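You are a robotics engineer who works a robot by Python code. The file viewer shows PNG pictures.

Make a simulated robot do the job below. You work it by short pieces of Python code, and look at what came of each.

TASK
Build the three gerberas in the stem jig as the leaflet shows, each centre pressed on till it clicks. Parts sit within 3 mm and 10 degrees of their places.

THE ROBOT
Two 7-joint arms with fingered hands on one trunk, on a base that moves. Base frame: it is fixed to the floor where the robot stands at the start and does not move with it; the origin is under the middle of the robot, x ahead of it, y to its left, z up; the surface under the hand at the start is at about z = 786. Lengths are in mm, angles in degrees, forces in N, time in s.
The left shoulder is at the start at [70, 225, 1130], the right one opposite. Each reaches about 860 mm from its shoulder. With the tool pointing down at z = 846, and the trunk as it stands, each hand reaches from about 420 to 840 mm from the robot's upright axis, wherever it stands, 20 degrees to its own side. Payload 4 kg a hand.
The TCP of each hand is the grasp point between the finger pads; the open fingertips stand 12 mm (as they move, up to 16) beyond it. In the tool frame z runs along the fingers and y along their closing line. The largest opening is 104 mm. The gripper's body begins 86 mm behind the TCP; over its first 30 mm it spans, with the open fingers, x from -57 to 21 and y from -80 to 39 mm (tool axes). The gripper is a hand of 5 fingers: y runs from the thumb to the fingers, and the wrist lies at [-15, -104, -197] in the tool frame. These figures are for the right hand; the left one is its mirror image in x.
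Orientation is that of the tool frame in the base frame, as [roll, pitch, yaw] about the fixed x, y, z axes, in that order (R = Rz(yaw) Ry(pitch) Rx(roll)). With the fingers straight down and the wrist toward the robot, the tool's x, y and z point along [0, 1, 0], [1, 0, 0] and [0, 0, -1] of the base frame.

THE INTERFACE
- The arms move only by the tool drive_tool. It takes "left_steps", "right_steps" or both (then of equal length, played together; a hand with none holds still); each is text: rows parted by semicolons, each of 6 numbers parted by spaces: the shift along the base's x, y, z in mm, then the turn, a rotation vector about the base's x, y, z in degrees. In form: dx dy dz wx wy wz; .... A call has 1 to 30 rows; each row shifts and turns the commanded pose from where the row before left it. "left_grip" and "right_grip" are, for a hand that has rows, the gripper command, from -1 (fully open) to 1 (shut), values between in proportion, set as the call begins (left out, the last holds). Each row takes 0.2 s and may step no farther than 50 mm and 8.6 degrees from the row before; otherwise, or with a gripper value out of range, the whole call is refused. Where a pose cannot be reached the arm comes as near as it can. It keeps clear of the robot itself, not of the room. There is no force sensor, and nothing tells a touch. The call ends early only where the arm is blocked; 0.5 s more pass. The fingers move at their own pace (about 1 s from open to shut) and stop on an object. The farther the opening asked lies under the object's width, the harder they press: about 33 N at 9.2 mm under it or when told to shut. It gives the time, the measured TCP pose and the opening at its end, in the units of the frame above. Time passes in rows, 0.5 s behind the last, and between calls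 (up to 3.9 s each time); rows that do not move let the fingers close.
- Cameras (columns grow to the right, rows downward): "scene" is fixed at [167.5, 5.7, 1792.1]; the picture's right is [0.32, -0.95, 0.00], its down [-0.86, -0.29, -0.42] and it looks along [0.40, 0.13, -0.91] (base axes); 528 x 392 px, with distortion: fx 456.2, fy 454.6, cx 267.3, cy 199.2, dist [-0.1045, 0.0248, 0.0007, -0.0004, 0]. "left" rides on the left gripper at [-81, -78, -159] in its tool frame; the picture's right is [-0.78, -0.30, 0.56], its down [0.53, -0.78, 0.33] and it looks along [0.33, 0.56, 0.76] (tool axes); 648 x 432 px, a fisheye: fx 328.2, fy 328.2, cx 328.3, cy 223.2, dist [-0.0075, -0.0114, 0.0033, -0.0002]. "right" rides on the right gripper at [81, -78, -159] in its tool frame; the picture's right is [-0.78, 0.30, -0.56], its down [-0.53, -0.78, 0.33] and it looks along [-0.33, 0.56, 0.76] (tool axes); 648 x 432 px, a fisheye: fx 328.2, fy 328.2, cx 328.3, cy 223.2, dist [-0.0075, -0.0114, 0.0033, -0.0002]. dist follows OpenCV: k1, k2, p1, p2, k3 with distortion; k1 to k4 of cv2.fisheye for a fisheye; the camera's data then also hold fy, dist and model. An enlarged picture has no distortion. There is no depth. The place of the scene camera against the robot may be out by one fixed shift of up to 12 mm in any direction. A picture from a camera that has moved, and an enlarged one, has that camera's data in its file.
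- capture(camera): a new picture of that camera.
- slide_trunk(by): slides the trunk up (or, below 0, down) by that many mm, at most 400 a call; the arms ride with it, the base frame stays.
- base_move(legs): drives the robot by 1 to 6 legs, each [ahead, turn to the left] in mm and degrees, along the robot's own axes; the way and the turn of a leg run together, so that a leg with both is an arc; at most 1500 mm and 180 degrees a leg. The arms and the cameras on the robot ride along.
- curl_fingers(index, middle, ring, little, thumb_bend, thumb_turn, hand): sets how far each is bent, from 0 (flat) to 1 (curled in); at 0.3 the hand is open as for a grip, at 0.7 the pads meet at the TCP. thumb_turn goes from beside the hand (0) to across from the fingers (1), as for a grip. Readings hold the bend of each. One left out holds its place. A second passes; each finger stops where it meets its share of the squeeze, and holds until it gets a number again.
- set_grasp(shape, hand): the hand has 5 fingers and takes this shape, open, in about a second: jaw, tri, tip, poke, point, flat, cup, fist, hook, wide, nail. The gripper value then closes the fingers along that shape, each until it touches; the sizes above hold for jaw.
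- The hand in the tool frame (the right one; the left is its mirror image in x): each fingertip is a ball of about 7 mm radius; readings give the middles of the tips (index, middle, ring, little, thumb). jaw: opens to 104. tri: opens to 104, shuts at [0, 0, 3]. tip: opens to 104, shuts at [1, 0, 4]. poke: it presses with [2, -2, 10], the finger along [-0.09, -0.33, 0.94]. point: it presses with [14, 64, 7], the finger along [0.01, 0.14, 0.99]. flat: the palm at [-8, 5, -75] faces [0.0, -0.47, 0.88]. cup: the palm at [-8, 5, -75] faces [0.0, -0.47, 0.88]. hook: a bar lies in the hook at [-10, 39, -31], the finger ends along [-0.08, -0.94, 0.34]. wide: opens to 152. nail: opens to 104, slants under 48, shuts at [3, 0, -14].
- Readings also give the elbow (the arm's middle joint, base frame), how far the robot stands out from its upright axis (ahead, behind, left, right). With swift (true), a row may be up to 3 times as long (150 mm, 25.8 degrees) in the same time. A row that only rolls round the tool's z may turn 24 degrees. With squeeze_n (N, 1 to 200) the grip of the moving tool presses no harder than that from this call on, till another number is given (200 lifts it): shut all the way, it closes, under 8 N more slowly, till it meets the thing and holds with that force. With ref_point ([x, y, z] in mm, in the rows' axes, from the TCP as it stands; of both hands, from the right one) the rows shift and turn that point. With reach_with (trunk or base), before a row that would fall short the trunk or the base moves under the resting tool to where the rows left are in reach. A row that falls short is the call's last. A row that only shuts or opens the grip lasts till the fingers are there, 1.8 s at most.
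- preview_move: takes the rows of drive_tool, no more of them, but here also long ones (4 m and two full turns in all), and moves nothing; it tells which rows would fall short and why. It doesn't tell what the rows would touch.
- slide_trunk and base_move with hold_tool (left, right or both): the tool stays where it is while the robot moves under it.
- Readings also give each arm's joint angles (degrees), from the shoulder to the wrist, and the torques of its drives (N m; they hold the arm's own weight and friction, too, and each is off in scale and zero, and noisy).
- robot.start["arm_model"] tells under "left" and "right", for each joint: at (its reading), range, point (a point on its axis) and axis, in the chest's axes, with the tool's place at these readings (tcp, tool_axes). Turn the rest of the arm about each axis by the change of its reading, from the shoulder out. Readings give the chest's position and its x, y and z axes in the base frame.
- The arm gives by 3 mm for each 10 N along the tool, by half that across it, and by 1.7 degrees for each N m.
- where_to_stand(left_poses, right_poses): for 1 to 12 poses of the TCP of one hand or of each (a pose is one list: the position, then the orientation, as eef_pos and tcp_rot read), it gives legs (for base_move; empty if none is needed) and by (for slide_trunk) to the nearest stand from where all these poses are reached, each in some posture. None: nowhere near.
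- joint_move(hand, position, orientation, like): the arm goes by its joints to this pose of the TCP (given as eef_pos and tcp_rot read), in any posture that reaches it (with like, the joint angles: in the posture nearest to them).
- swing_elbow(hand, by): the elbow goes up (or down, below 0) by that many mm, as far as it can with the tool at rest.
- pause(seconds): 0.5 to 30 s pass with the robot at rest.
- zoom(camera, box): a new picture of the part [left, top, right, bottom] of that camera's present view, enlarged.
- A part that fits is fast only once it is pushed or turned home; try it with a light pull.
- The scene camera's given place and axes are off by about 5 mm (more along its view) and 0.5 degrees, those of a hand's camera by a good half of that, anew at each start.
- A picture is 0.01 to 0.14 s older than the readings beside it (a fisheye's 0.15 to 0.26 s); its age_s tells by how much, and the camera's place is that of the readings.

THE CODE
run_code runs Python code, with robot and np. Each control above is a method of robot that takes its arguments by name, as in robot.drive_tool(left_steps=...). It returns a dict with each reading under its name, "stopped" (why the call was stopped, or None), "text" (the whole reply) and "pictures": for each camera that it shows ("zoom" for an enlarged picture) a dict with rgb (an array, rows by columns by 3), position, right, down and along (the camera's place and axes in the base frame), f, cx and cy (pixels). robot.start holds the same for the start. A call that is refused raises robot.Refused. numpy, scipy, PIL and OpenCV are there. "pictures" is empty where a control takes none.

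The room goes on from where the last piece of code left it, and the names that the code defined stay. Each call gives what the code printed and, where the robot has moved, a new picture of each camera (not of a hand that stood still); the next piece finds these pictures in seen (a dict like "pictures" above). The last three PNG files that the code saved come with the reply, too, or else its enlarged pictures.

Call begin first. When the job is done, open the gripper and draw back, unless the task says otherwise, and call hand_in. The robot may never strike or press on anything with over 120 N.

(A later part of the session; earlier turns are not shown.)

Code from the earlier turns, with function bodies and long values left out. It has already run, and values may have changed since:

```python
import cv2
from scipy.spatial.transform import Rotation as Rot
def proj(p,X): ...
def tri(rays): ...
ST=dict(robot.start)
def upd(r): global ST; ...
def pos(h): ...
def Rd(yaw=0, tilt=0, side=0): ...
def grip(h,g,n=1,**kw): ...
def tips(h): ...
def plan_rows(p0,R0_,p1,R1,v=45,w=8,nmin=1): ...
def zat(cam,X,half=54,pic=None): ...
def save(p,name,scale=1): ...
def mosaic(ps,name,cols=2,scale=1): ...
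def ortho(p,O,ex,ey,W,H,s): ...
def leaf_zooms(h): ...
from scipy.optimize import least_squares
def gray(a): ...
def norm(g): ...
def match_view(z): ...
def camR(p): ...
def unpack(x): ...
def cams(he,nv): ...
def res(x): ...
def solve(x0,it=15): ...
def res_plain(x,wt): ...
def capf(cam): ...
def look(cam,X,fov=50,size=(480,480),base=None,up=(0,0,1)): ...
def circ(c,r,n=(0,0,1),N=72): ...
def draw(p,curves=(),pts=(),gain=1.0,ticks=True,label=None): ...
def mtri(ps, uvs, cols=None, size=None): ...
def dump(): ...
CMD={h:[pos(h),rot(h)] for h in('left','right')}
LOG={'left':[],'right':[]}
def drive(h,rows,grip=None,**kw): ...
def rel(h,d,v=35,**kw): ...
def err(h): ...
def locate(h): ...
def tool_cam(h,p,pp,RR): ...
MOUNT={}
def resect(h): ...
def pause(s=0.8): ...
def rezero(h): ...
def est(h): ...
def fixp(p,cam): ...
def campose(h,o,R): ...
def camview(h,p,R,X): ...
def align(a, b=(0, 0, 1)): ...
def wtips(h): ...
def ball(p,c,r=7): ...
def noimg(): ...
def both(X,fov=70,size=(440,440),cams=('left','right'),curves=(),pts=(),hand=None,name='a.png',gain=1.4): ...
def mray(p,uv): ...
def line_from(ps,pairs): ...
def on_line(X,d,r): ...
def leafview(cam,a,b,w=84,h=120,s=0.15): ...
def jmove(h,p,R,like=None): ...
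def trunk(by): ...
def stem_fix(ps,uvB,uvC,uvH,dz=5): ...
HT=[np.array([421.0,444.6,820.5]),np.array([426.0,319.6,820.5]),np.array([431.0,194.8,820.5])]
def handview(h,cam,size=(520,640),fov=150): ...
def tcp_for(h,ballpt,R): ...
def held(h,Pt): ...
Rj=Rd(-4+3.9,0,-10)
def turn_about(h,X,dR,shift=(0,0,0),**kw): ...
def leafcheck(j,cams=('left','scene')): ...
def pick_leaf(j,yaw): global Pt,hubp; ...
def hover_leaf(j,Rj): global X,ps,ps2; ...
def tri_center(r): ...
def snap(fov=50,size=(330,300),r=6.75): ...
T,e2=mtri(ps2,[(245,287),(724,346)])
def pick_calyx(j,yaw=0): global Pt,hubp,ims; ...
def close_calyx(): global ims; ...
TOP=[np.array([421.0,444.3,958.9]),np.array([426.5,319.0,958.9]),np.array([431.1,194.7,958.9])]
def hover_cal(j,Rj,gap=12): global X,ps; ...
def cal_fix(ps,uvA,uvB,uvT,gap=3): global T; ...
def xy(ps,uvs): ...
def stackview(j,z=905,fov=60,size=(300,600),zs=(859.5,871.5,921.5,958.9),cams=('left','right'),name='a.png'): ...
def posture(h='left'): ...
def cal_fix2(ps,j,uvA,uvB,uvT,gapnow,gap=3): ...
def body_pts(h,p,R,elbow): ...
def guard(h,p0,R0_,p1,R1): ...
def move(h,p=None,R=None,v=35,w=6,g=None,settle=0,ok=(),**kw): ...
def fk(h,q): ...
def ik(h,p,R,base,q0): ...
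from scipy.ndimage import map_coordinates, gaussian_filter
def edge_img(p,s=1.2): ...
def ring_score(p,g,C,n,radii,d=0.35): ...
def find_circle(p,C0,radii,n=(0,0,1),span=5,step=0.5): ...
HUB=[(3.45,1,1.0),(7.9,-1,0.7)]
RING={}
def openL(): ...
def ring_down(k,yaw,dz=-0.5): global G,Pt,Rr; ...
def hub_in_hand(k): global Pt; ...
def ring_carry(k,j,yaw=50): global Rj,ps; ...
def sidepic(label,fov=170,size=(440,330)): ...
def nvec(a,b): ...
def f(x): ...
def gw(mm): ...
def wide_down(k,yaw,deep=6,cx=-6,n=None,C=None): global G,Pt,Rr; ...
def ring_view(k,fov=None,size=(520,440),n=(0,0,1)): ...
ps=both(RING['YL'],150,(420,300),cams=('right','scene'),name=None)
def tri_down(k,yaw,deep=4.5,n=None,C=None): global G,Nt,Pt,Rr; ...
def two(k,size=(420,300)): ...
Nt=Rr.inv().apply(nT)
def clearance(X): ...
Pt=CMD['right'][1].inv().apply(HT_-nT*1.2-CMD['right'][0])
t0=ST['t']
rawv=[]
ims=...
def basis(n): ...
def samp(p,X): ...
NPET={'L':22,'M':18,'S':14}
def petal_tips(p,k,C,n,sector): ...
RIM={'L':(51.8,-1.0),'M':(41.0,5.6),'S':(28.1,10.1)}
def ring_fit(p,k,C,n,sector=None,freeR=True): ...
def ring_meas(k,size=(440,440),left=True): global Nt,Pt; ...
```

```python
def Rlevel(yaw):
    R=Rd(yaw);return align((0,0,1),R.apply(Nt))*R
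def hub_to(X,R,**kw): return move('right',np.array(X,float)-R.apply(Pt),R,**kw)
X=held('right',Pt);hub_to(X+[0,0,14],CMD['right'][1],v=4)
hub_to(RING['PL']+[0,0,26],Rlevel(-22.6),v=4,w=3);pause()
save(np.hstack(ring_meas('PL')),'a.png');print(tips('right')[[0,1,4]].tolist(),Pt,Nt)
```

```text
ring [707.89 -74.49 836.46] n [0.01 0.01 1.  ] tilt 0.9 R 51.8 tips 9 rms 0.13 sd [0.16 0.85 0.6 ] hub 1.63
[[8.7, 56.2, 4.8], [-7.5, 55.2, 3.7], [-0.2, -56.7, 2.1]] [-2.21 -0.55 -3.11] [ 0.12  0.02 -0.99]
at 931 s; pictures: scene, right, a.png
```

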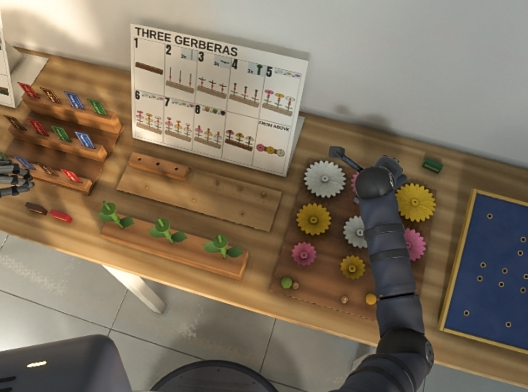

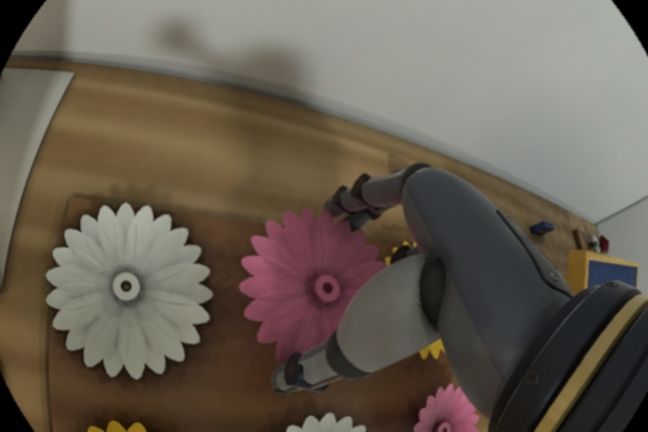

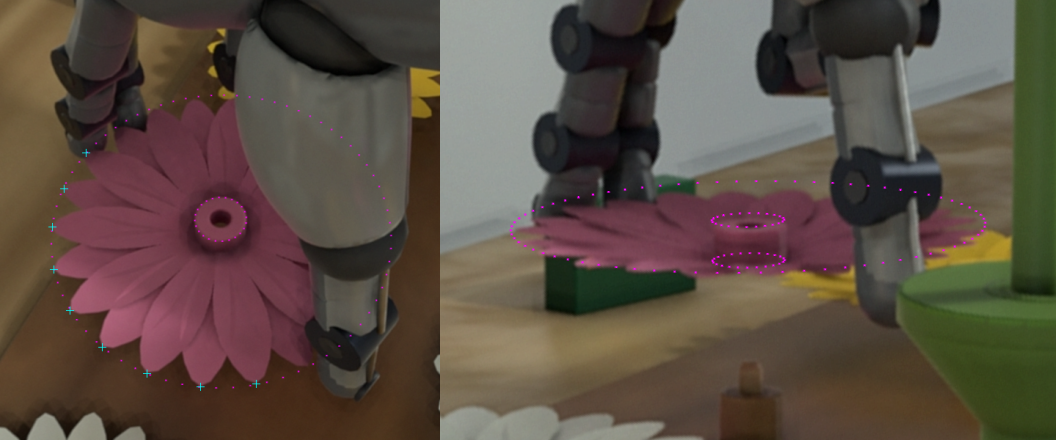

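```python
def ring_carry(k,j,yaw=50):
    global ps,Rj
    Rj=Rlevel(yaw);X=held('right',Pt)
    hub_to([X[0]-30,X[1]+10,900],CMD['right'][1],v=12)
    hub_to([620,40,1000],Rlevel((yaw+np.degrees(np.arctan2(*CMD['right'][1].apply([0,1,0])[1::-1])))/2),v=16,w=4)
    a=Rj.apply(MOUNT['right'][0]);a[2]=0;a/=np.linalg.norm(a)
    q=TOP[j]-a*55+[0,0,30]
    hub_to([540,(40+q[1])/2,1000],Rj,v=16,w=4);hub_to(q,Rj,v=15);pause()
    ims=ring_meas(k,(330,330))
    X=held('right',Pt);ph=look('left',X,30,(300,300))
    ps=both(TOP[j],24,(300,300),cams=('right','left'),name=None)+[ph]
    row=np.hstack([draw(p,pts=[p['X']],gain=1.4) for p in ps]);r2=np.hstack(ims);r2=np.pad(r2,((0,0),(0,row.shape[1]-r2.shape[1]),(0,0)))
    save(np.vstack([row,r2]),'a.png');print(ST['right_joint angles'],tips('right')[[0,1,4]].tolist())
ring_carry('PL',0)
```

```text
ring [477.8  454.51 991.91] n [ 0.01 -0.03  1.  ] tilt 1.5 R 51.3 tips 9 rms 0.1 sd [0.16 0.51 0.91] hub 1.49
[63.2, -5.0, -65.9, 77.5, 39.1, -72.7, 39.0] [[8.7, 55.4, 4.8], [-7.5, 55.2, 3.7], [0.8, -56.9, 1.7]]
at 943 s; pictures: scene, right, a.png
```

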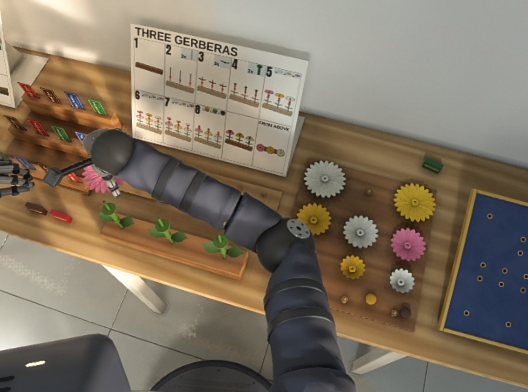

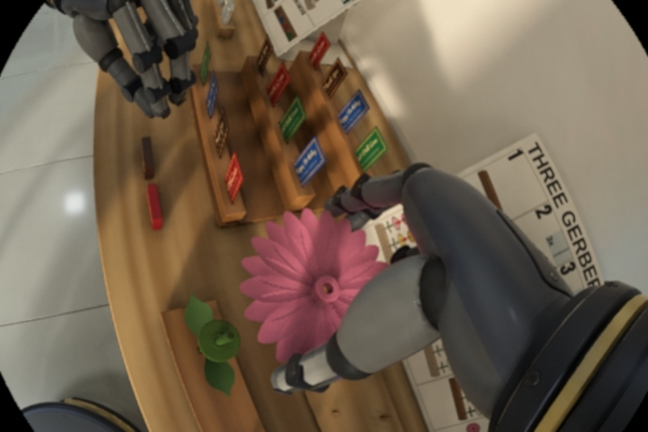

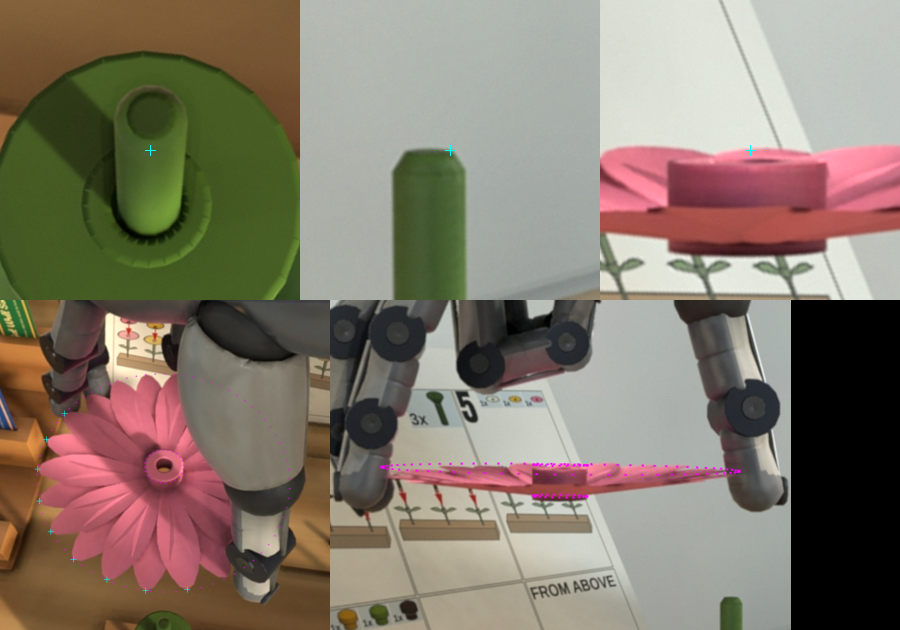

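```python
def ring_over(j,uvR,uvL,uvH,gap=4):
    global T,Pt,pl
    T,e=mtri(ps[:2],[uvR,uvL]);pe,Re=est('right');o=pe+Re.apply(MOUNT['right'][0]);X=held('right',Pt)
    A,e2=tri([(o,(X-o)/np.linalg.norm(X-o)),mray(ps[2],uvH)]);print('tip',T,e,'hub',A,A-X,np.round(e2,2))
    Pt=Re.inv().apply(A-pe);R=align((0,0,1),Re.apply(Nt))*CMD['right'][1]
    off=pe-CMD['right'][0]
    hub_to(T+[0,0,9+14]-off,R,v=8,w=2);hub_to(T+[0,0,9+gap]-off,R,v=4);pause()
    return ring_look(j)
def ring_look(j,name='a.png'):
    X=held('right',Pt)
    pl=[look('left',X-[0,0,9],40,(400,400)),look('right',X,30,(300,400)),look('right',HT[j],40,(300,400))]
    C,s=find_circle(pl[1],X,HUB,CMD['right'][1].apply(Nt),span=2);print('hub in own view',C-X,round(s,2),'hub-tip',C-T)
    save(np.hstack([draw(pl[0],pts=[X,T],gain=1.3),draw(pl[1],[circ(C,7.9,N=24)],pts=[X],gain=1.3),draw(pl[2],pts=[HT[j]],gain=1.3)]),name)
    return pl
pl=ring_over(0,(151,115),(429,152),(747,160))
```

```text
tip [423.51 444.47 958.56] [0.44 0.44] hub [478.29 454.54 990.89] [ 0.5   0.03 -1.01] [0.12 0.12]
hub in own view [ 0.34 -0.36  0.  ] 1.57 hub-tip [ 0.5   1.95 13.3 ]
at 947 s; pictures: scene, right, a.png
```

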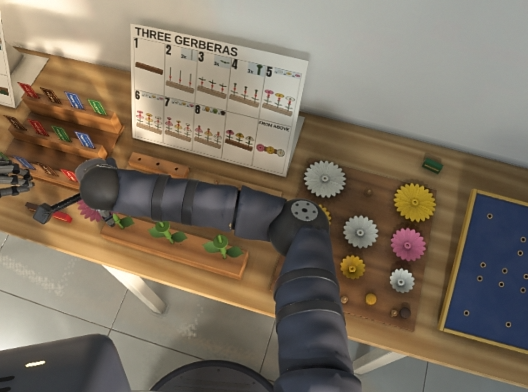

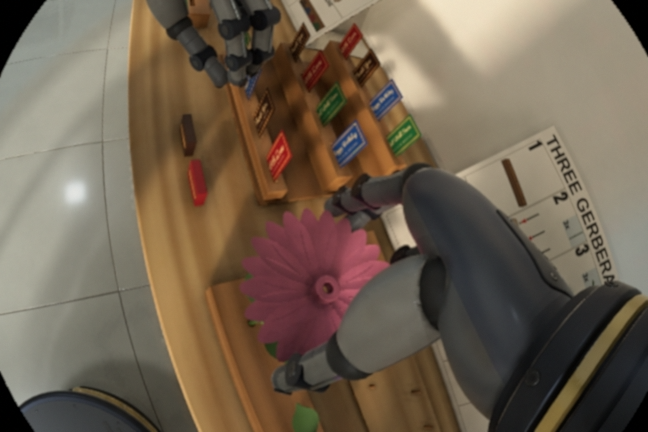

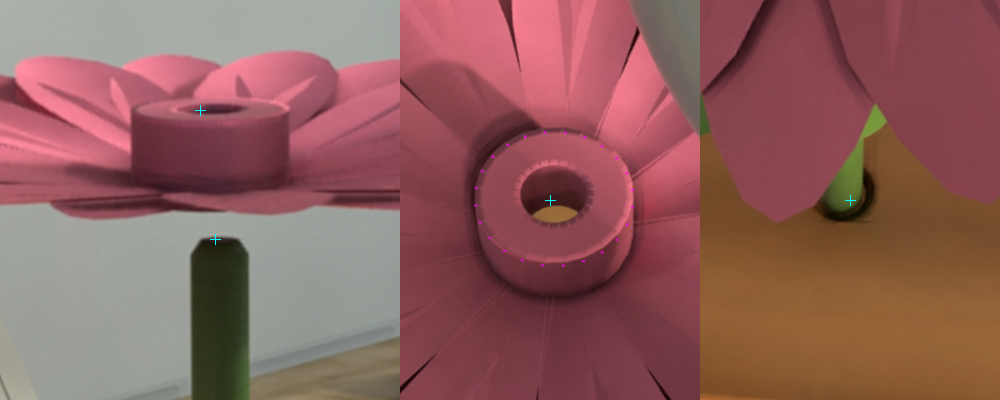

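```python
rel('right',(0,-1.4,-1.5),v=3);rel('right',(0,0,-7.5),v=1.5);pause(0.6);pl=ring_look(0)
```

```text
hub in own view [ 0.64 -0.25  0.  ] 1.63 hub-tip [-0.4  -1.14  4.3 ]
at 949 s; pictures: scene, right, a.png
```

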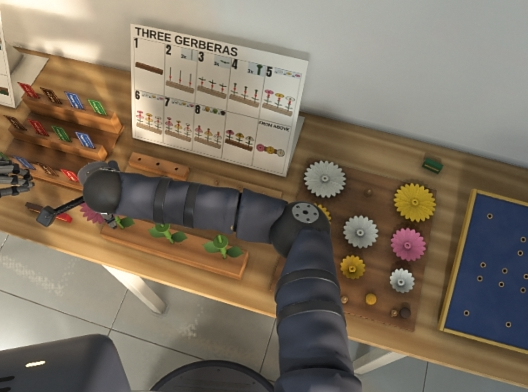

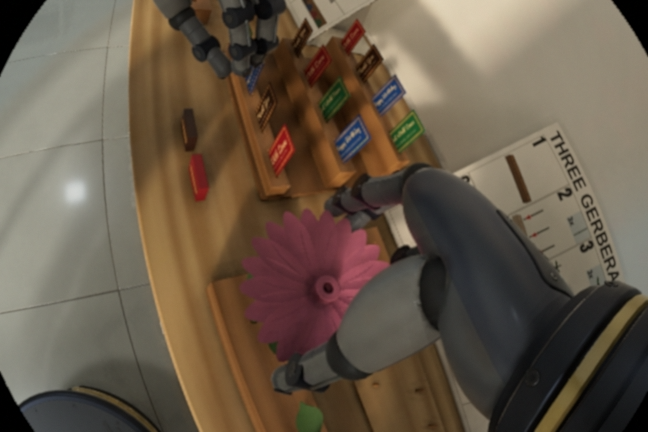

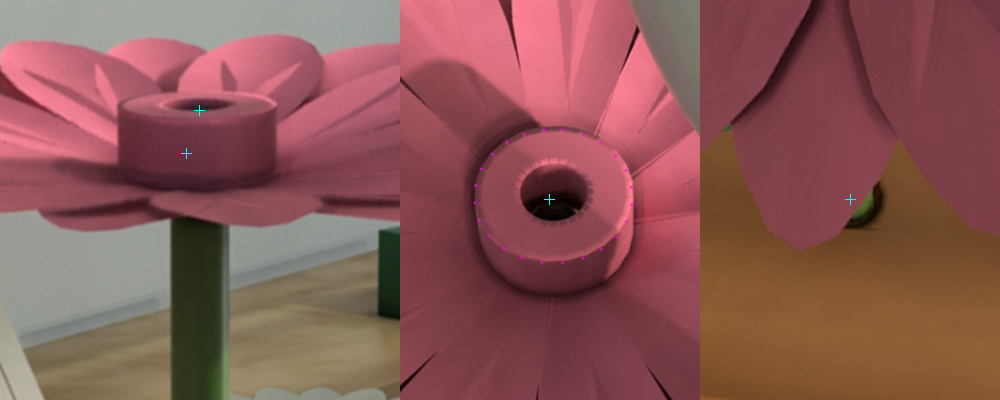

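```python
rel('right',(0,0,-8),v=3);rel('right',(-1.6,0.5,-23),v=3);pause(0.5)
def flowerview(j,name='a.png',z=935,fov=130,size=(520,330),zs=(921.8,930.8,958.9),cams=('left','right')):
    return both([HT[j][0],HT[j][1],z],fov,size,cams=cams,pts=[[HT[j][0],HT[j][1],k] for k in zs],name=name,gain=1.3)
flowerview(0,'b.png')
openL();rel('right',(0,0,20),v=5);rel('right',(0,0,50),v=15);pause();flowerview(0)
```

```text
Traceback (most recent call last):
  File "code122", line 1, in <module>
    rel('right',(0,0,-8),v=3);rel('right',(-1.6,0.5,-23),v=3);pause(0.5)
                              ~~~^^^^^^^^^^^^^^^^^^^^^^^^^^^^
  File "code20", line 21, in rel
    def rel(h,d,v=35,**kw): return move(h,CMD[h][0]+np.array(d,float),None,v=v,**kw)
                                   ~~~~^^^^^^^^^^^^^^^^^^^^^^^^^^^^^^^^^^^^^^^^^^^^^
  File "code93", line 33, in move
    if bad: raise RuntimeError('guard %s'%bad)
            ^^^^^^^^^^^^^^^^^^^^^^^^^^^^^^^^^^
RuntimeError: guard {('palm', 'flower0'): 0}
at 950 s; pictures: scene, right
```

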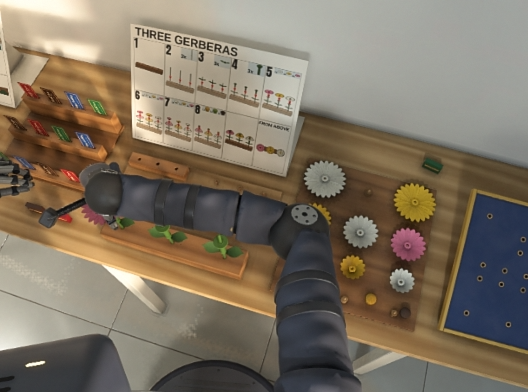

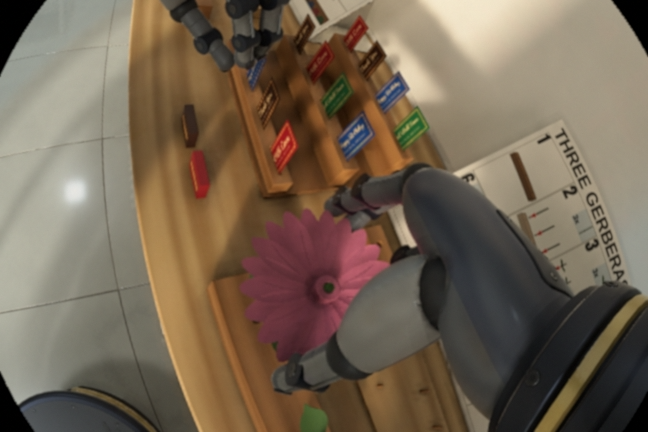

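```python
_bp=body_pts
def body_pts(h,p,R,elbow): return [(n,X,28 if n=='palm' else r) for n,X,r in _bp(h,p,R,elbow)]
rel('right',(-1.6,0.5,-23),v=3);pause(0.5)
def flowerview(j,name='a.png',z=935,fov=130,size=(520,330),zs=(921.8,930.8,958.9),cams=('left','right')):
    return both([HT[j][0],HT[j][1],z],fov,size,cams=cams,pts=[[HT[j][0],HT[j][1],k] for k in zs],name=name,gain=1.3)
flowerview(0,'b.png')
openL();rel('right',(0,0,20),v=5);rel('right',(0,0,50),v=15);pause();flowerview(0)
```

```text
at 958 s; pictures: scene, right, b.png, a.png
```

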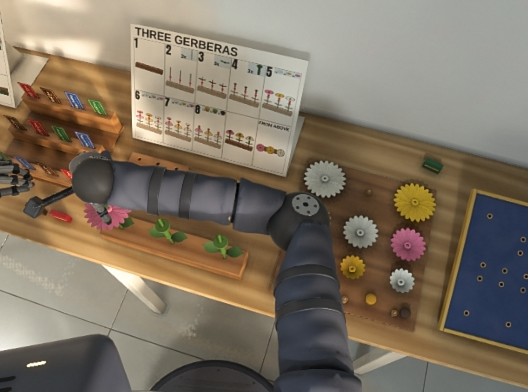

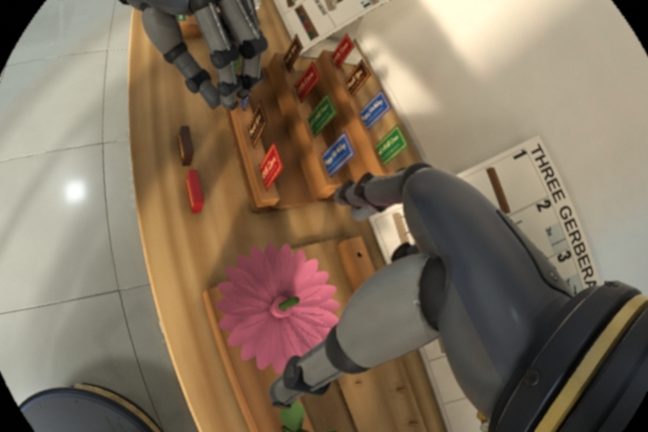

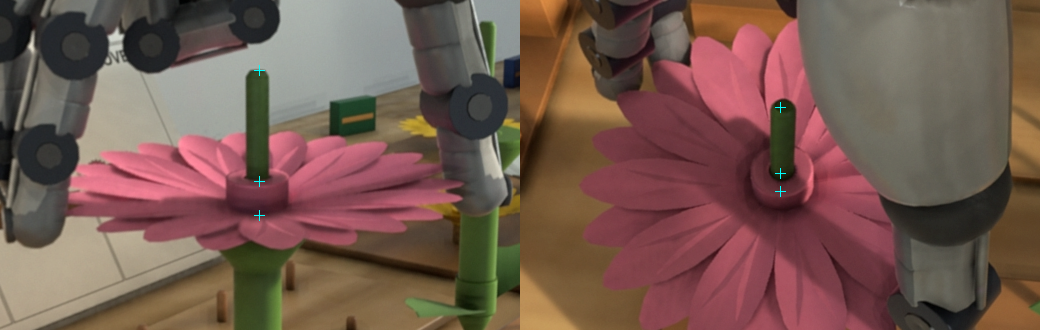

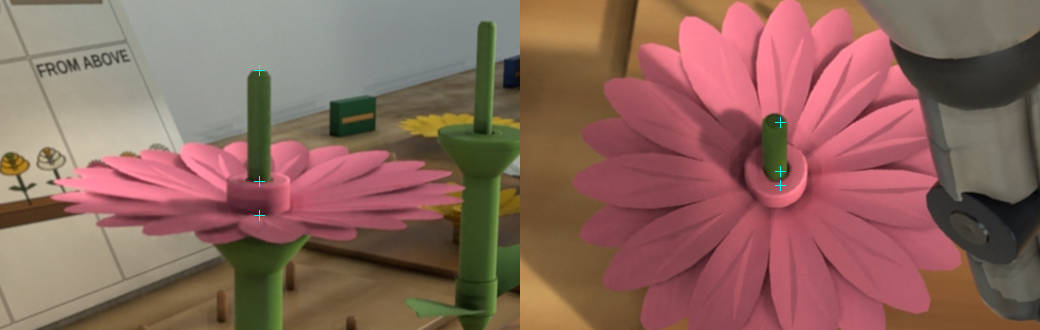

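```python
def goto_board(k,yaw):
    p=CMD['right'][0];move('right',[540,(p[1]+40)/2,1005],Rd(45));move('right',[RING[k][0]-30,RING[k][1]+30,960],Rd(yaw))
def ring_close(k,f=3):
    r=RIM[k[1]][0];grip('right',1-2*(2*r-13)/104,squeeze_n=f);pause(0.5);print(tips('right')[[0,1,4]].tolist())
    drive('right',[[0]*6],None,squeeze_n=1.5);ims=two(k,(330,260))
    rel('right',(0,0,3),v=2);pause(1.5);print(tips('right')[[0,1,4]].tolist())
    a=ring_meas(k,(330,330));b=np.hstack(ims);a=np.hstack(a)
    save(np.vstack([np.pad(b,((0,0),(0,a.shape[1]-b.shape[1]),(0,0))),a]),'a.png')
goto_board('YL',40)
p=look('right',RING['YL'],36,(288,288));C,s=find_circle(p,RING['YL'],HUB,span=4);print(C-RING['YL'],s)
if s>1.3: RING['YL']=(RING['YL']+2*C)/3
tri_down('YL',40,5.5);ring_close('YL')
```

```text
[-1.28  1.16  0.  ] 1.6872188591068207
[[9.2, 55.1, 3.7], [-9.2, 54.8, 3.5], [0.7, -58.1, 2.5]]
[[8.1, 55.6, 4.3], [-9.2, 54.8, 3.5], [-0.6, -58.4, 2.0]]
ring [ 707.36 -186.04  813.2 ] n [-0.05  0.02  1.  ] tilt 2.8 R 50.0 tips 9 rms 0.31 sd [0.21 0.97 1.31] hub 1.61
at 977 s; pictures: scene, right, a.png
```

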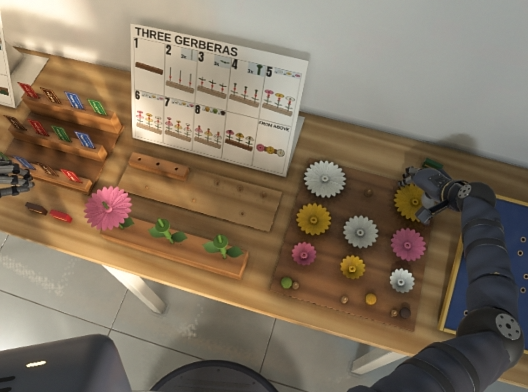

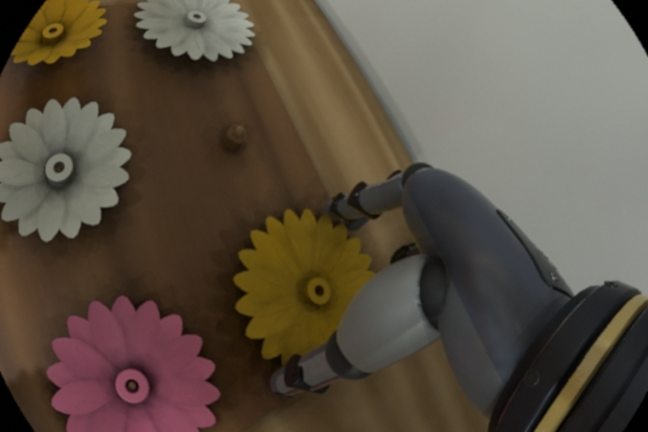

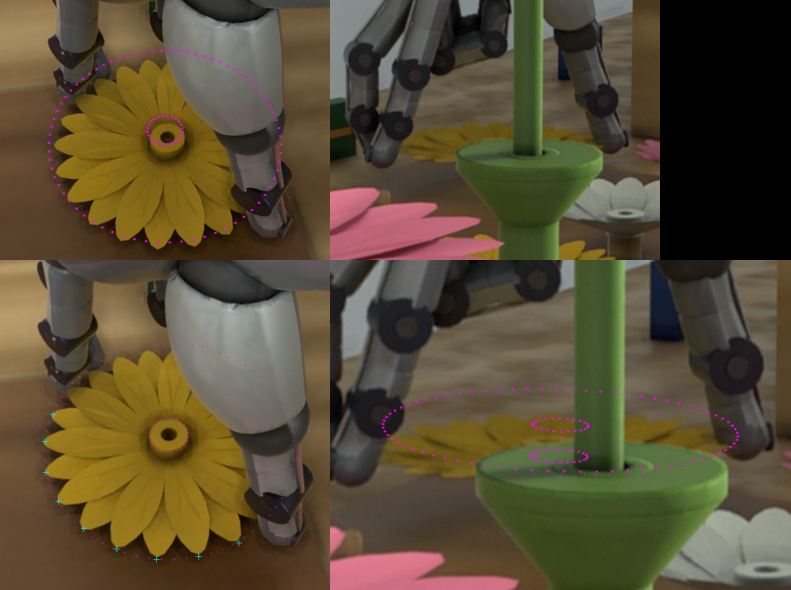

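```python
print(err('right'),err('left'),ST['chest position'],ST['right_joint angles']);print([e[:3].round(1).tolist() for _,e in LOG['right'][-12:]])
p=look('right',RING['PM'],36,(288,288));C,s=find_circle(p,RING['PM'],HUB,span=5);print('PM',C-RING['PM'],s)
p=look('right',RING['WM'],36,(288,288));C,s=find_circle(p,RING['WM'],HUB,span=5);print('WM',C-RING['WM'],s)
p=look('right',RING['WL'],36,(288,288));C,s=find_circle(p,RING['WL'],HUB,span=5);print('WL',C-RING['WL'],s)
q=look('left',RING['YL'],150,(900,400));save(draw(q,[circ(RING['YL']-[0,0,1],51)]+[ball(q,c) for c in wtips('right')[[0,1,4]]],gain=1.5),'a.png')
```

```text
[ 2.11  0.32  2.5   0.13 -0.15  0.  ] [1.24 0.52 0.39 0.05 0.05 0.1 ] [1.3, 127.9, 1240.4] [50.7, 54.9, -64.9, 49.7, 108.3, -41.6, -50.7]
[[-0.5, -0.7, 2.8], [-0.5, -0.6, 2.9], [0.3, -0.3, 2.9], [0.1, -0.8, 1.4], [-1.8, 0.7, 1.3], [-0.2, 0.1, 2.5], [0.7, -0.7, 2.3], [0.4, -0.1, 2.9], [1.2, 0.4, 2.8], [2.2, 0.3, 2.5], [2.0, -0.2, 2.5], [2.1, 0.3, 2.5]]
PM [-0.02 -0.16  0.  ] 1.6998158529860958
WM [-0.06 -0.58  0.  ] 1.697368771547597
WL [-0.17 -0.24  0.  ] 1.6417930901660578
at 977 s; pictures: a.png
```

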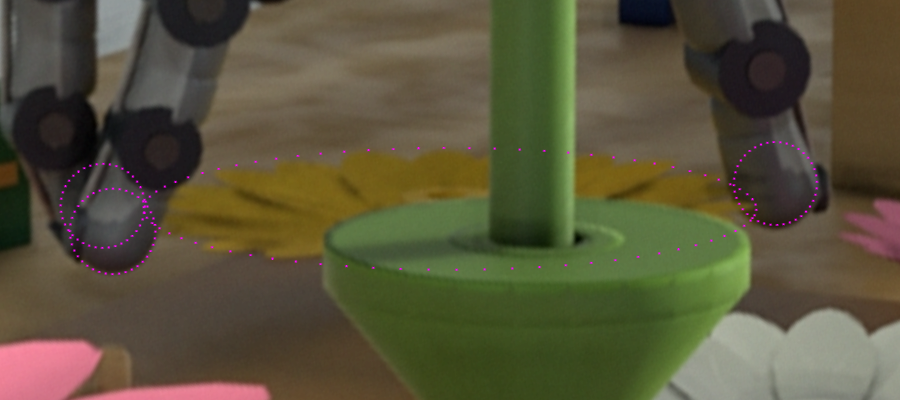

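```python
LAST={'left':None,'right':None}
def pause(s=0.8):
    r=upd(robot.pause(seconds=s))
    for h in LOG:
        e=err(h);p=pos(h)
        if LAST[h] is None or np.abs(p-LAST[h]).max()>0.35:
            LAST[h]=p;k=0.3 if np.abs(e[:3]).max()<2 else 0.6
            CMD[h]=[CMD[h][0]+k*e[:3],Rot.from_rotvec(0.3*e[3:],degrees=True)*CMD[h][1]]
    return r
def est(h):
    e=err(h);w=0.15 if (np.abs(e[:3]).max()<2.2 and np.abs(e[3:]).max()<0.4) else 0.8
    return CMD[h][0]+w*e[:3],Rot.from_rotvec(w*e[3:],degrees=True)*CMD[h][1]
CMD['right'][0]=CMD['right'][0]+[1.2,0.1,2.4];CMD['left'][0]=CMD['left'][0]+[0.6,0.2,0.2]
openL();rel('right',(0,0,25),v=6);pause()
p=look('right',RING['YL'],36,(288,288));C,s=find_circle(p,RING['YL'],HUB,span=4);print(C-RING['YL'],s,err('right'))
if s>1.3: RING['YL']=C
def ring_close(k,f=4,wait=2):
    r=RIM[k[1]][0];grip('right',1-2*(2*r-14)/104,squeeze_n=f);pause(1.0);print(tips('right')[[0,1,4]].tolist(),err('right')[:3])
    ims=two(k,(330,260))
    rel('right',(0,0,3.5),v=2);pause(wait);print(tips('right')[[0,1,4]].tolist())
    a=ring_meas(k,(330,330));b=np.hstack(ims);a=np.hstack(a)
    save(np.vstack([np.pad(b,((0,0),(0,a.shape[1]-b.shape[1]),(0,0))),a]),'a.png')
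tri_down('YL',30,5.5);ring_close('YL')
```

```text
[-0.12 -0.77  0.  ] 1.6576319108329174 [ 0.68 -0.59 -0.23  0.06 -0.07  0.  ]
[[8.1, 55.9, 2.8], [-9.1, 54.0, 4.1], [-0.4, -57.1, 3.5]] [-0.12  0.33  1.07]
[[9.3, 56.4, 4.3], [-9.1, 54.0, 4.1], [-0.4, -57.1, 3.5]]
ring [ 708.96 -184.43  812.57] n [-0.15  0.24  0.96] tilt 16.3 R 51.7 tips 9 rms 0.12 sd [0.14 0.63 1.04] hub 1.67
at 995 s; pictures: scene, right, a.png
```

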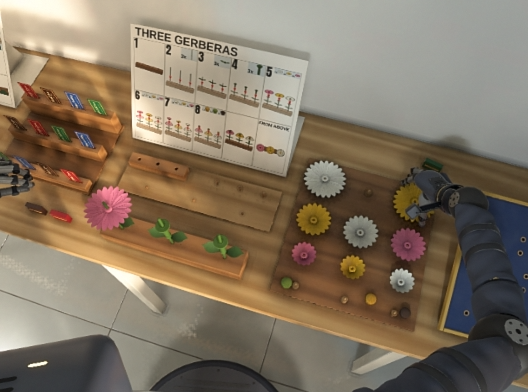

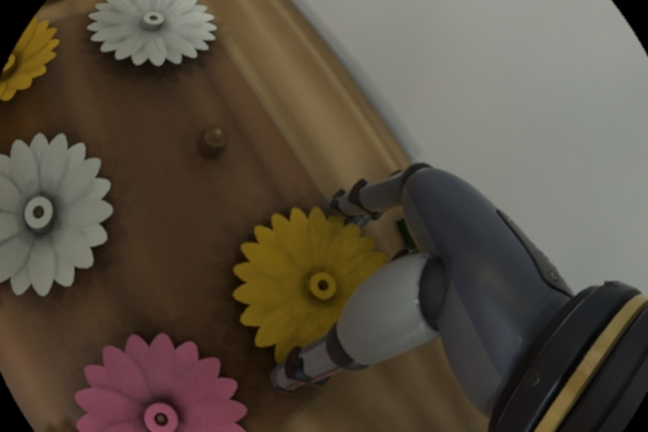

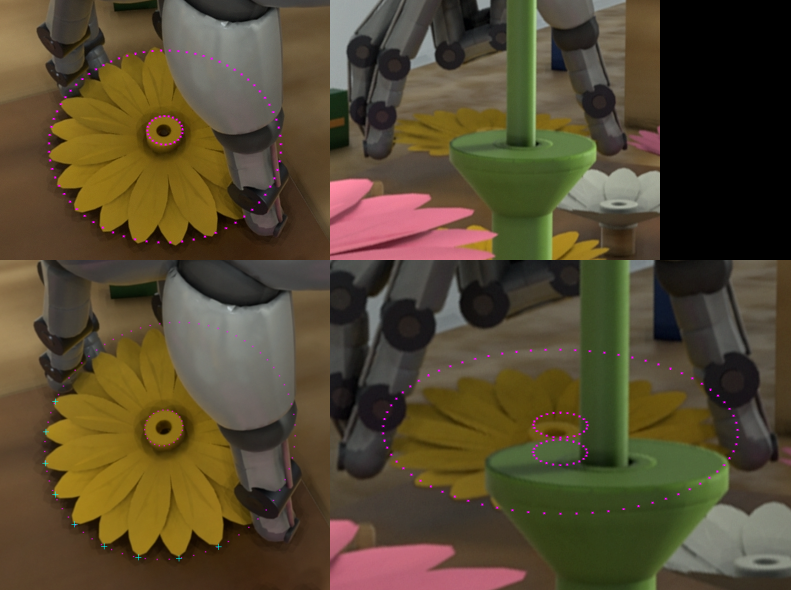

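```python
drive('right',[[0]*6],None,squeeze_n=1.5);pause(1)
ring_meas('YL',left=False)
X=held('right',Pt);hub_to(X,Rlevel(30),v=4,w=4);pause(0.6);print(tips('right')[[0,1,4]].tolist())
a=ring_meas('YL',(330,330));pause(4);b=ring_meas('YL',(330,330));print(Pt,Nt,tips('right')[[0,1,4]].tolist())
save(np.vstack([np.hstack(a),np.hstack(b)]),'a.png')
```

```text
ring [ 707.82 -184.85  812.21] n [-0.13  0.26  0.96] tilt 16.9 R 51.6 tips 9 rms 0.11 sd [0.14 0.57 0.96] hub 1.68
[[9.3, 53.6, 3.7], [-9.0, 54.3, 4.7], [0.9, -57.5, 2.0]]
ring [ 708.14 -185.42  811.94] n [-0.11  0.15  0.98] tilt 10.8 R 51.6 tips 9 rms 0.22 sd [0.19 0.61 0.89] hub 1.68
ring [ 708.03 -185.52  811.94] n [-0.1   0.15  0.98] tilt 10.5 R 51.5 tips 9 rms 0.21 sd [0.18 0.58 0.84] hub 1.69
[ 0.89 -1.35 -2.83] [ 0.46  0.01 -0.89] [[9.3, 53.6, 3.7], [-9.0, 54.3, 4.7], [0.9, -57.5, 2.0]]
at 1002 s; pictures: scene, right, a.png
```

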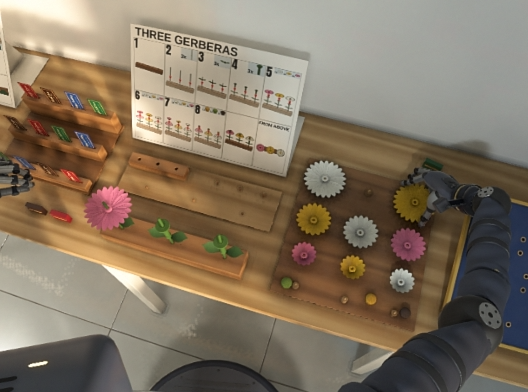

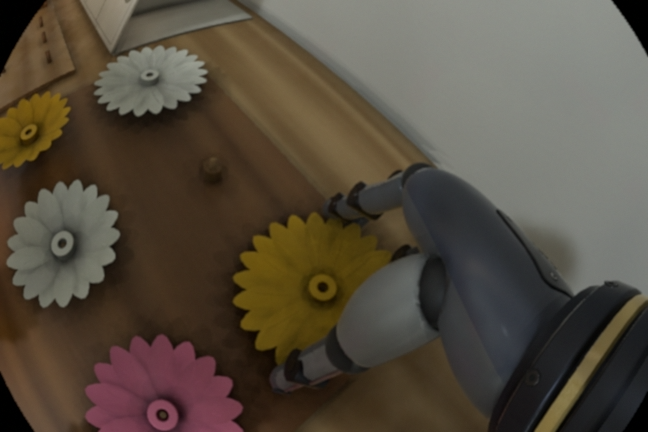

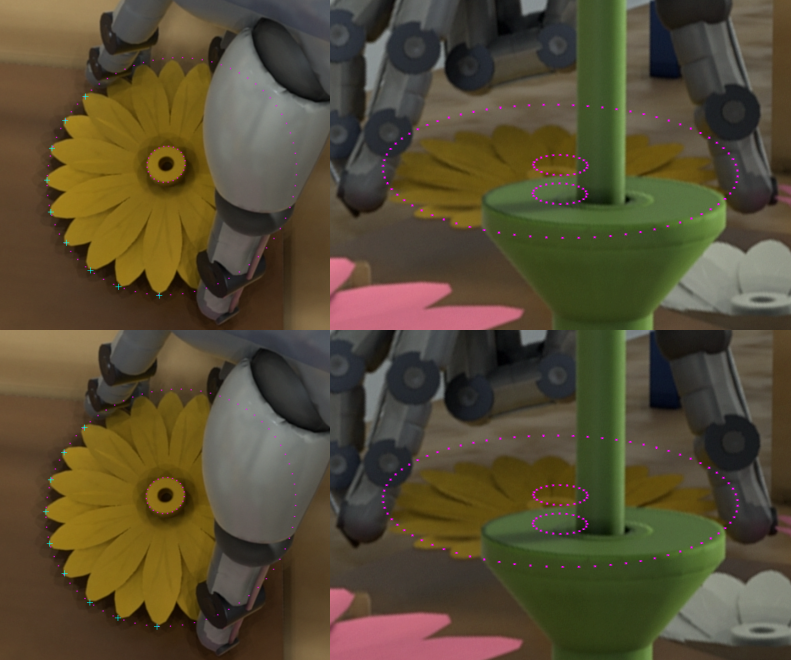

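```python
def hubpix(k):
    pe,Re=est('right');X=pe+Re.apply(Pt);p=look('right',X,40,(320,320));C,s=find_circle(p,X,HUB,Re.apply(Nt),span=4)
    return Re.inv().apply(C-pe),s,p
a=hubpix('YL');q0=look('left',RING['YL'],150,(660,300))
rel('right',(0,0,3),v=2);pause(1);b=hubpix('YL');q1=look('left',RING['YL'],150,(660,300));print(a[:2],b[:2],tips('right')[[0,1,4]].tolist())
save(np.vstack([np.hstack([draw(q,[circ(RING['YL']-[0,0,1],51)],gain=1.5),draw(p,gain=1.5)[:300]]) for q,p in[(q0,a[2]),(q1,b[2])]]),'a.png')
```

```text
(array([ 0.84, -1.3 , -2.85]), np.float64(1.681437985152479)) (array([ 0.91, -1.94, -2.84]), np.float64(1.6652355406195012)) [[9.3, 53.6, 3.7], [-9.0, 54.3, 4.7], [0.9, -56.3, 2.5]]
at 1004 s; pictures: scene, a.png
```

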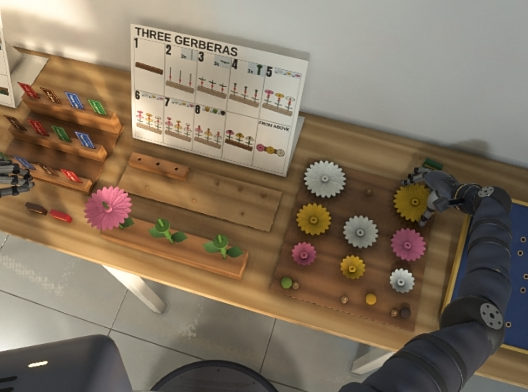

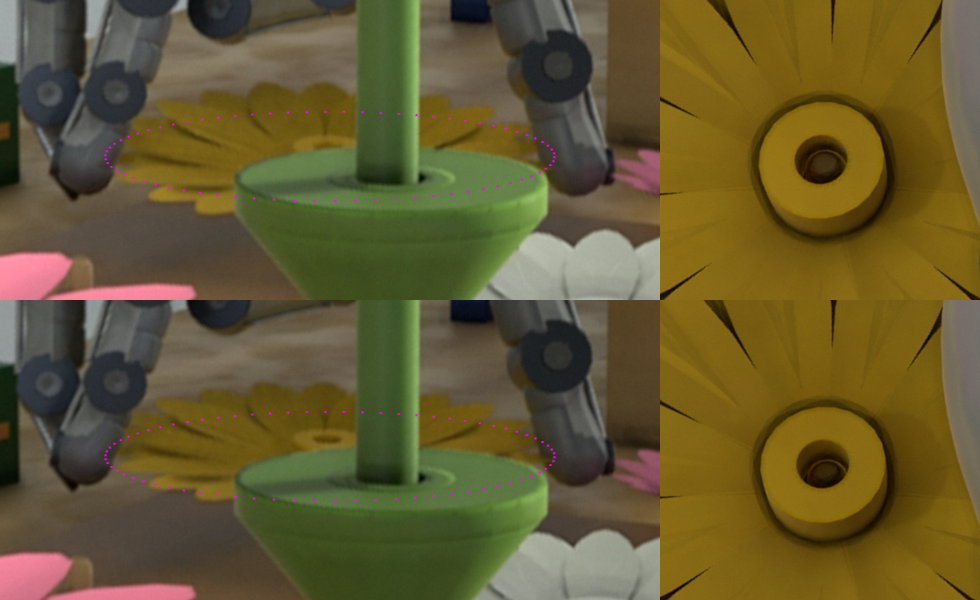

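```python
ring_meas('YL',left=False);rel('right',(0,0,7),v=2);pause(0.6);a=hubpix('YL');q0=look('left',RING['YL']+[0,0,8],150,(660,300));ring_meas('YL',left=False)
pause(10);b=hubpix('YL');q1=look('left',RING['YL']+[0,0,8],150,(660,300));ring_meas('YL',left=False);print(a[:2],b[:2],tips('right')[[0,1,4]].tolist(),Nt)
save(np.vstack([np.hstack([draw(q,[circ(RING['YL']+[0,0,10],51)],gain=1.5),draw(p,gain=1.5)[:300]]) for q,p in[(q0,a[2]),(q1,b[2])]]),'a.png')
```

```text
ring [ 707.65 -185.65  814.34] n [-0.09  0.12  0.99] tilt 8.7 R 51.3 tips 9 rms 0.21 sd [0.18 0.6  0.89] hub 1.68
ring [ 707.64 -185.63  821.08] n [-0.08  0.11  0.99] tilt 7.8 R 51.2 tips 9 rms 0.25 sd [0.2  0.67 0.97] hub 1.67
ring [ 707.47 -186.01  821.07] n [-0.07  0.09  0.99] tilt 6.6 R 51.0 tips 9 rms 0.23 sd [0.19 0.67 1.  ] hub 1.67
(array([ 1.24, -2.12, -2.74]), np.float64(1.653878644217837)) (array([ 0.97, -2.51, -2.83]), np.float64(1.650198399278442)) [[8.5, 53.3, 4.9], [-9.0, 54.3, 4.7], [-1.0, -57.7, 2.1]] [ 0.39  0.   -0.92]
at 1016 s; pictures: scene, right, a.png
```

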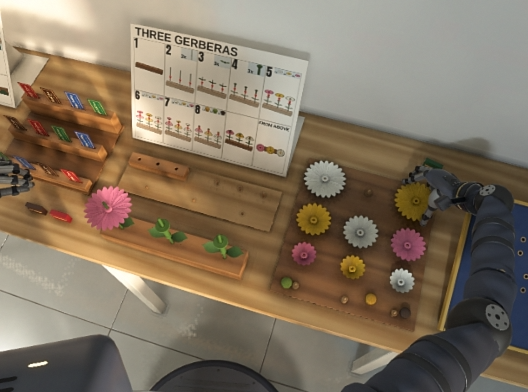

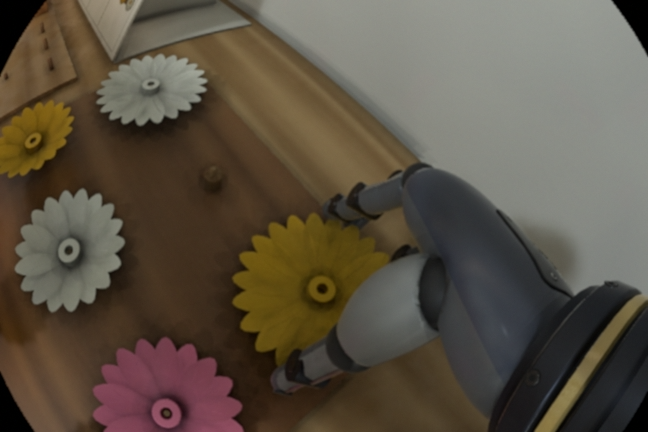

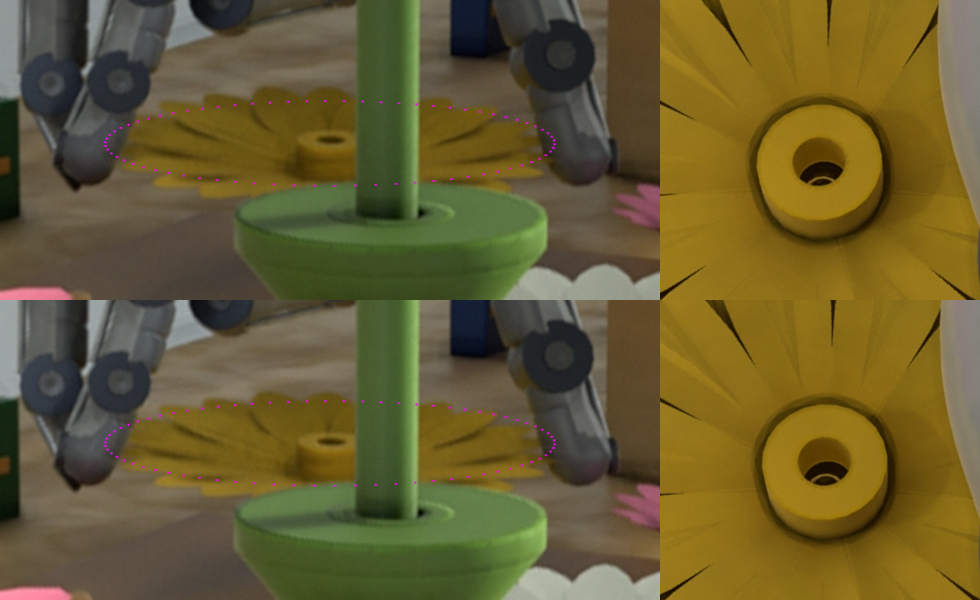

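```python
Re=CMD['right'][1];n=Re.apply(Nt)+np.array([0,0,1.]);Nt=Re.inv().apply(n/np.linalg.norm(n))
def ring_carry(k,j,yaw=50):
    global ps,Rj
    Rj=Rlevel(yaw);X=held('right',Pt);y0=np.degrees(np.arctan2(*CMD['right'][1].apply([0,1,0])[1::-1]))
    hub_to([X[0]-10,X[1]+10,870],CMD['right'][1],v=14)
    hub_to([600,60,1000],Rlevel((yaw+y0)/2),v=24,w=4)
    a=Rj.apply(MOUNT['right'][0]);a[2]=0;a/=np.linalg.norm(a)
    q=TOP[j]-a*62+[0,0,30]
    hub_to(q,Rj,v=22,w=4);pause()
    ims=ring_meas(k,(330,330))
    X=held('right',Pt);ph=look('left',X,30,(300,300))
    ps=both(TOP[j],24,(300,300),cams=('right','left'),name=None)+[ph]
    row=np.hstack([draw(p,pts=[p['X']],gain=1.4) for p in ps]);r2=np.hstack(ims);r2=np.pad(r2,((0,0),(0,row.shape[1]-r2.shape[1]),(0,0)))
    save(np.vstack([row,r2]),'a.png');print(ST['right_joint angles'],tips('right')[[0,1,4]].tolist())
ring_carry('YL',1,45)
```

```text
ring [480.56 348.43 988.73] n [-0.03 -0.01  1.  ] tilt 2.0 R 49.8 tips 9 rms 0.08 sd [0.15 0.57 1.09] hub 1.25
[71.7, 21.4, -80.2, 98.2, 56.9, -56.2, 56.0] [[8.5, 53.3, 4.9], [-9.0, 54.3, 4.7], [-0.2, -56.6, 1.1]]
at 1024 s; pictures: scene, right, a.png
```

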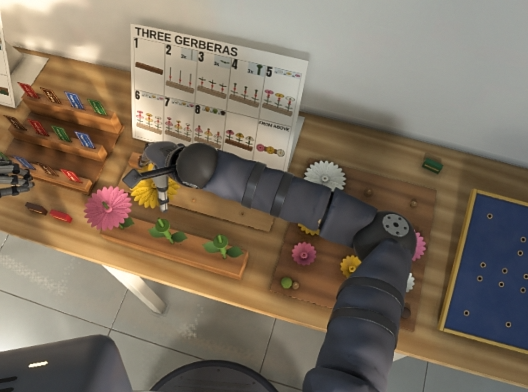

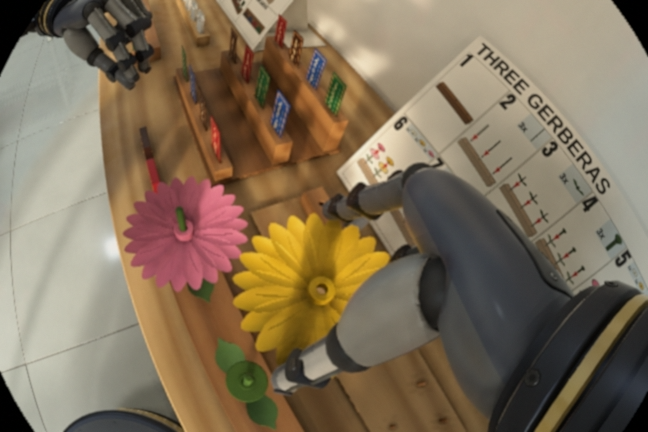

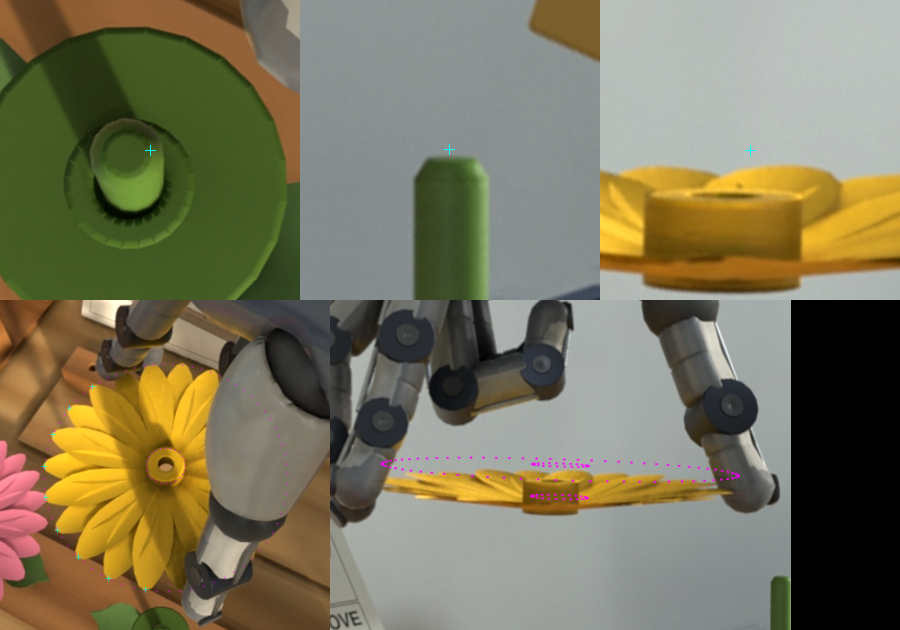

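```python
def ring_over(j,uvR,uvL,uvH,gap=3,level=True):
    global T,Pt,pl
    T,e=mtri(ps[:2],[uvR,uvL]);pe,Re=est('right');o=pe+Re.apply(MOUNT['right'][0]);X=held('right',Pt)
    A,e2=tri([(o,(X-o)/np.linalg.norm(X-o)),mray(ps[2],uvH)]);print('tip',T,e,'hub',A,A-X,np.round(e2,2))
    Pt=Re.inv().apply(A-pe);R=(align((0,0,1),Re.apply(Nt)) if level else Rot.identity())*CMD['right'][1]
    off=pe-CMD['right'][0];p0,R0_=CMD['right']
    p1=T+[0,0,9+13]-off-R.apply(Pt);p2=T+[0,0,9+gap]-off-R.apply(Pt)
    assert not guard('right',p0,R0_,p2,R)
    drive('right',plan_rows(p0,R0_,p1,R,16,2)+[[0]*6]+plan_rows(p1,R,p2,R,5)+[[0]*6])
    return ring_look(j)
pl=ring_over(1,(126,152),(451,160),(723,195),level=False)
```

```text
tip [425.48 320.59 958.28] [0.03 0.03] hub [482.67 349.61 984.03] [ 2.11  1.18 -4.69] [0.28 0.28]
hub in own view [-0.42  0.02  0.  ] 1.39 hub-tip [-0.47  0.13 12.14]
at 1026 s; pictures: scene, right, a.png
```

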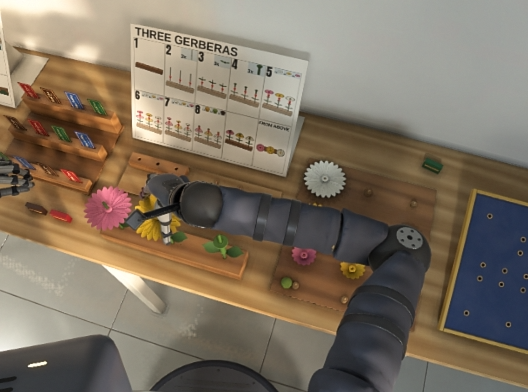

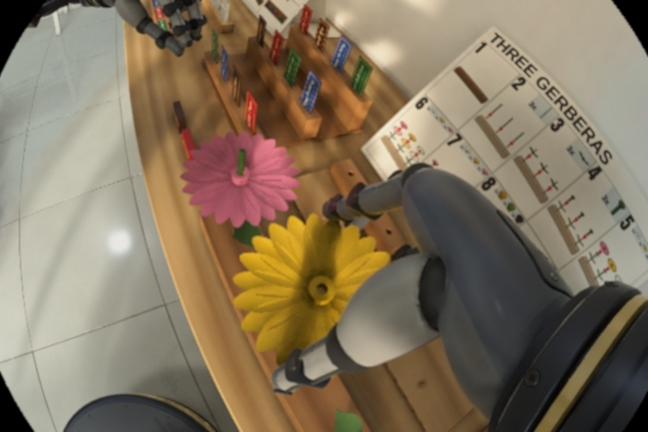

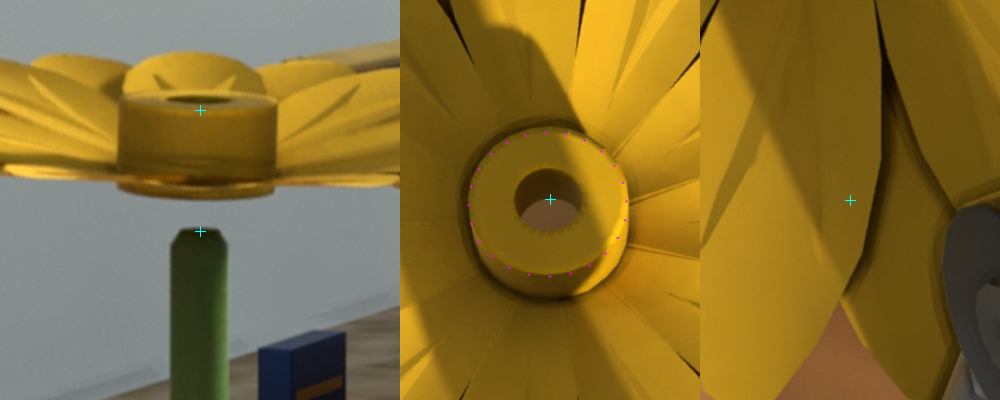

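```python
rel('right',(0.2,-0.1,-12),v=2.5,settle=1);pl=ring_look(1)
```

```text
hub in own view [0.05 0.41 0.  ] 1.57 hub-tip [0.22 0.34 0.13]
at 1027 s; pictures: scene, right, a.png
```

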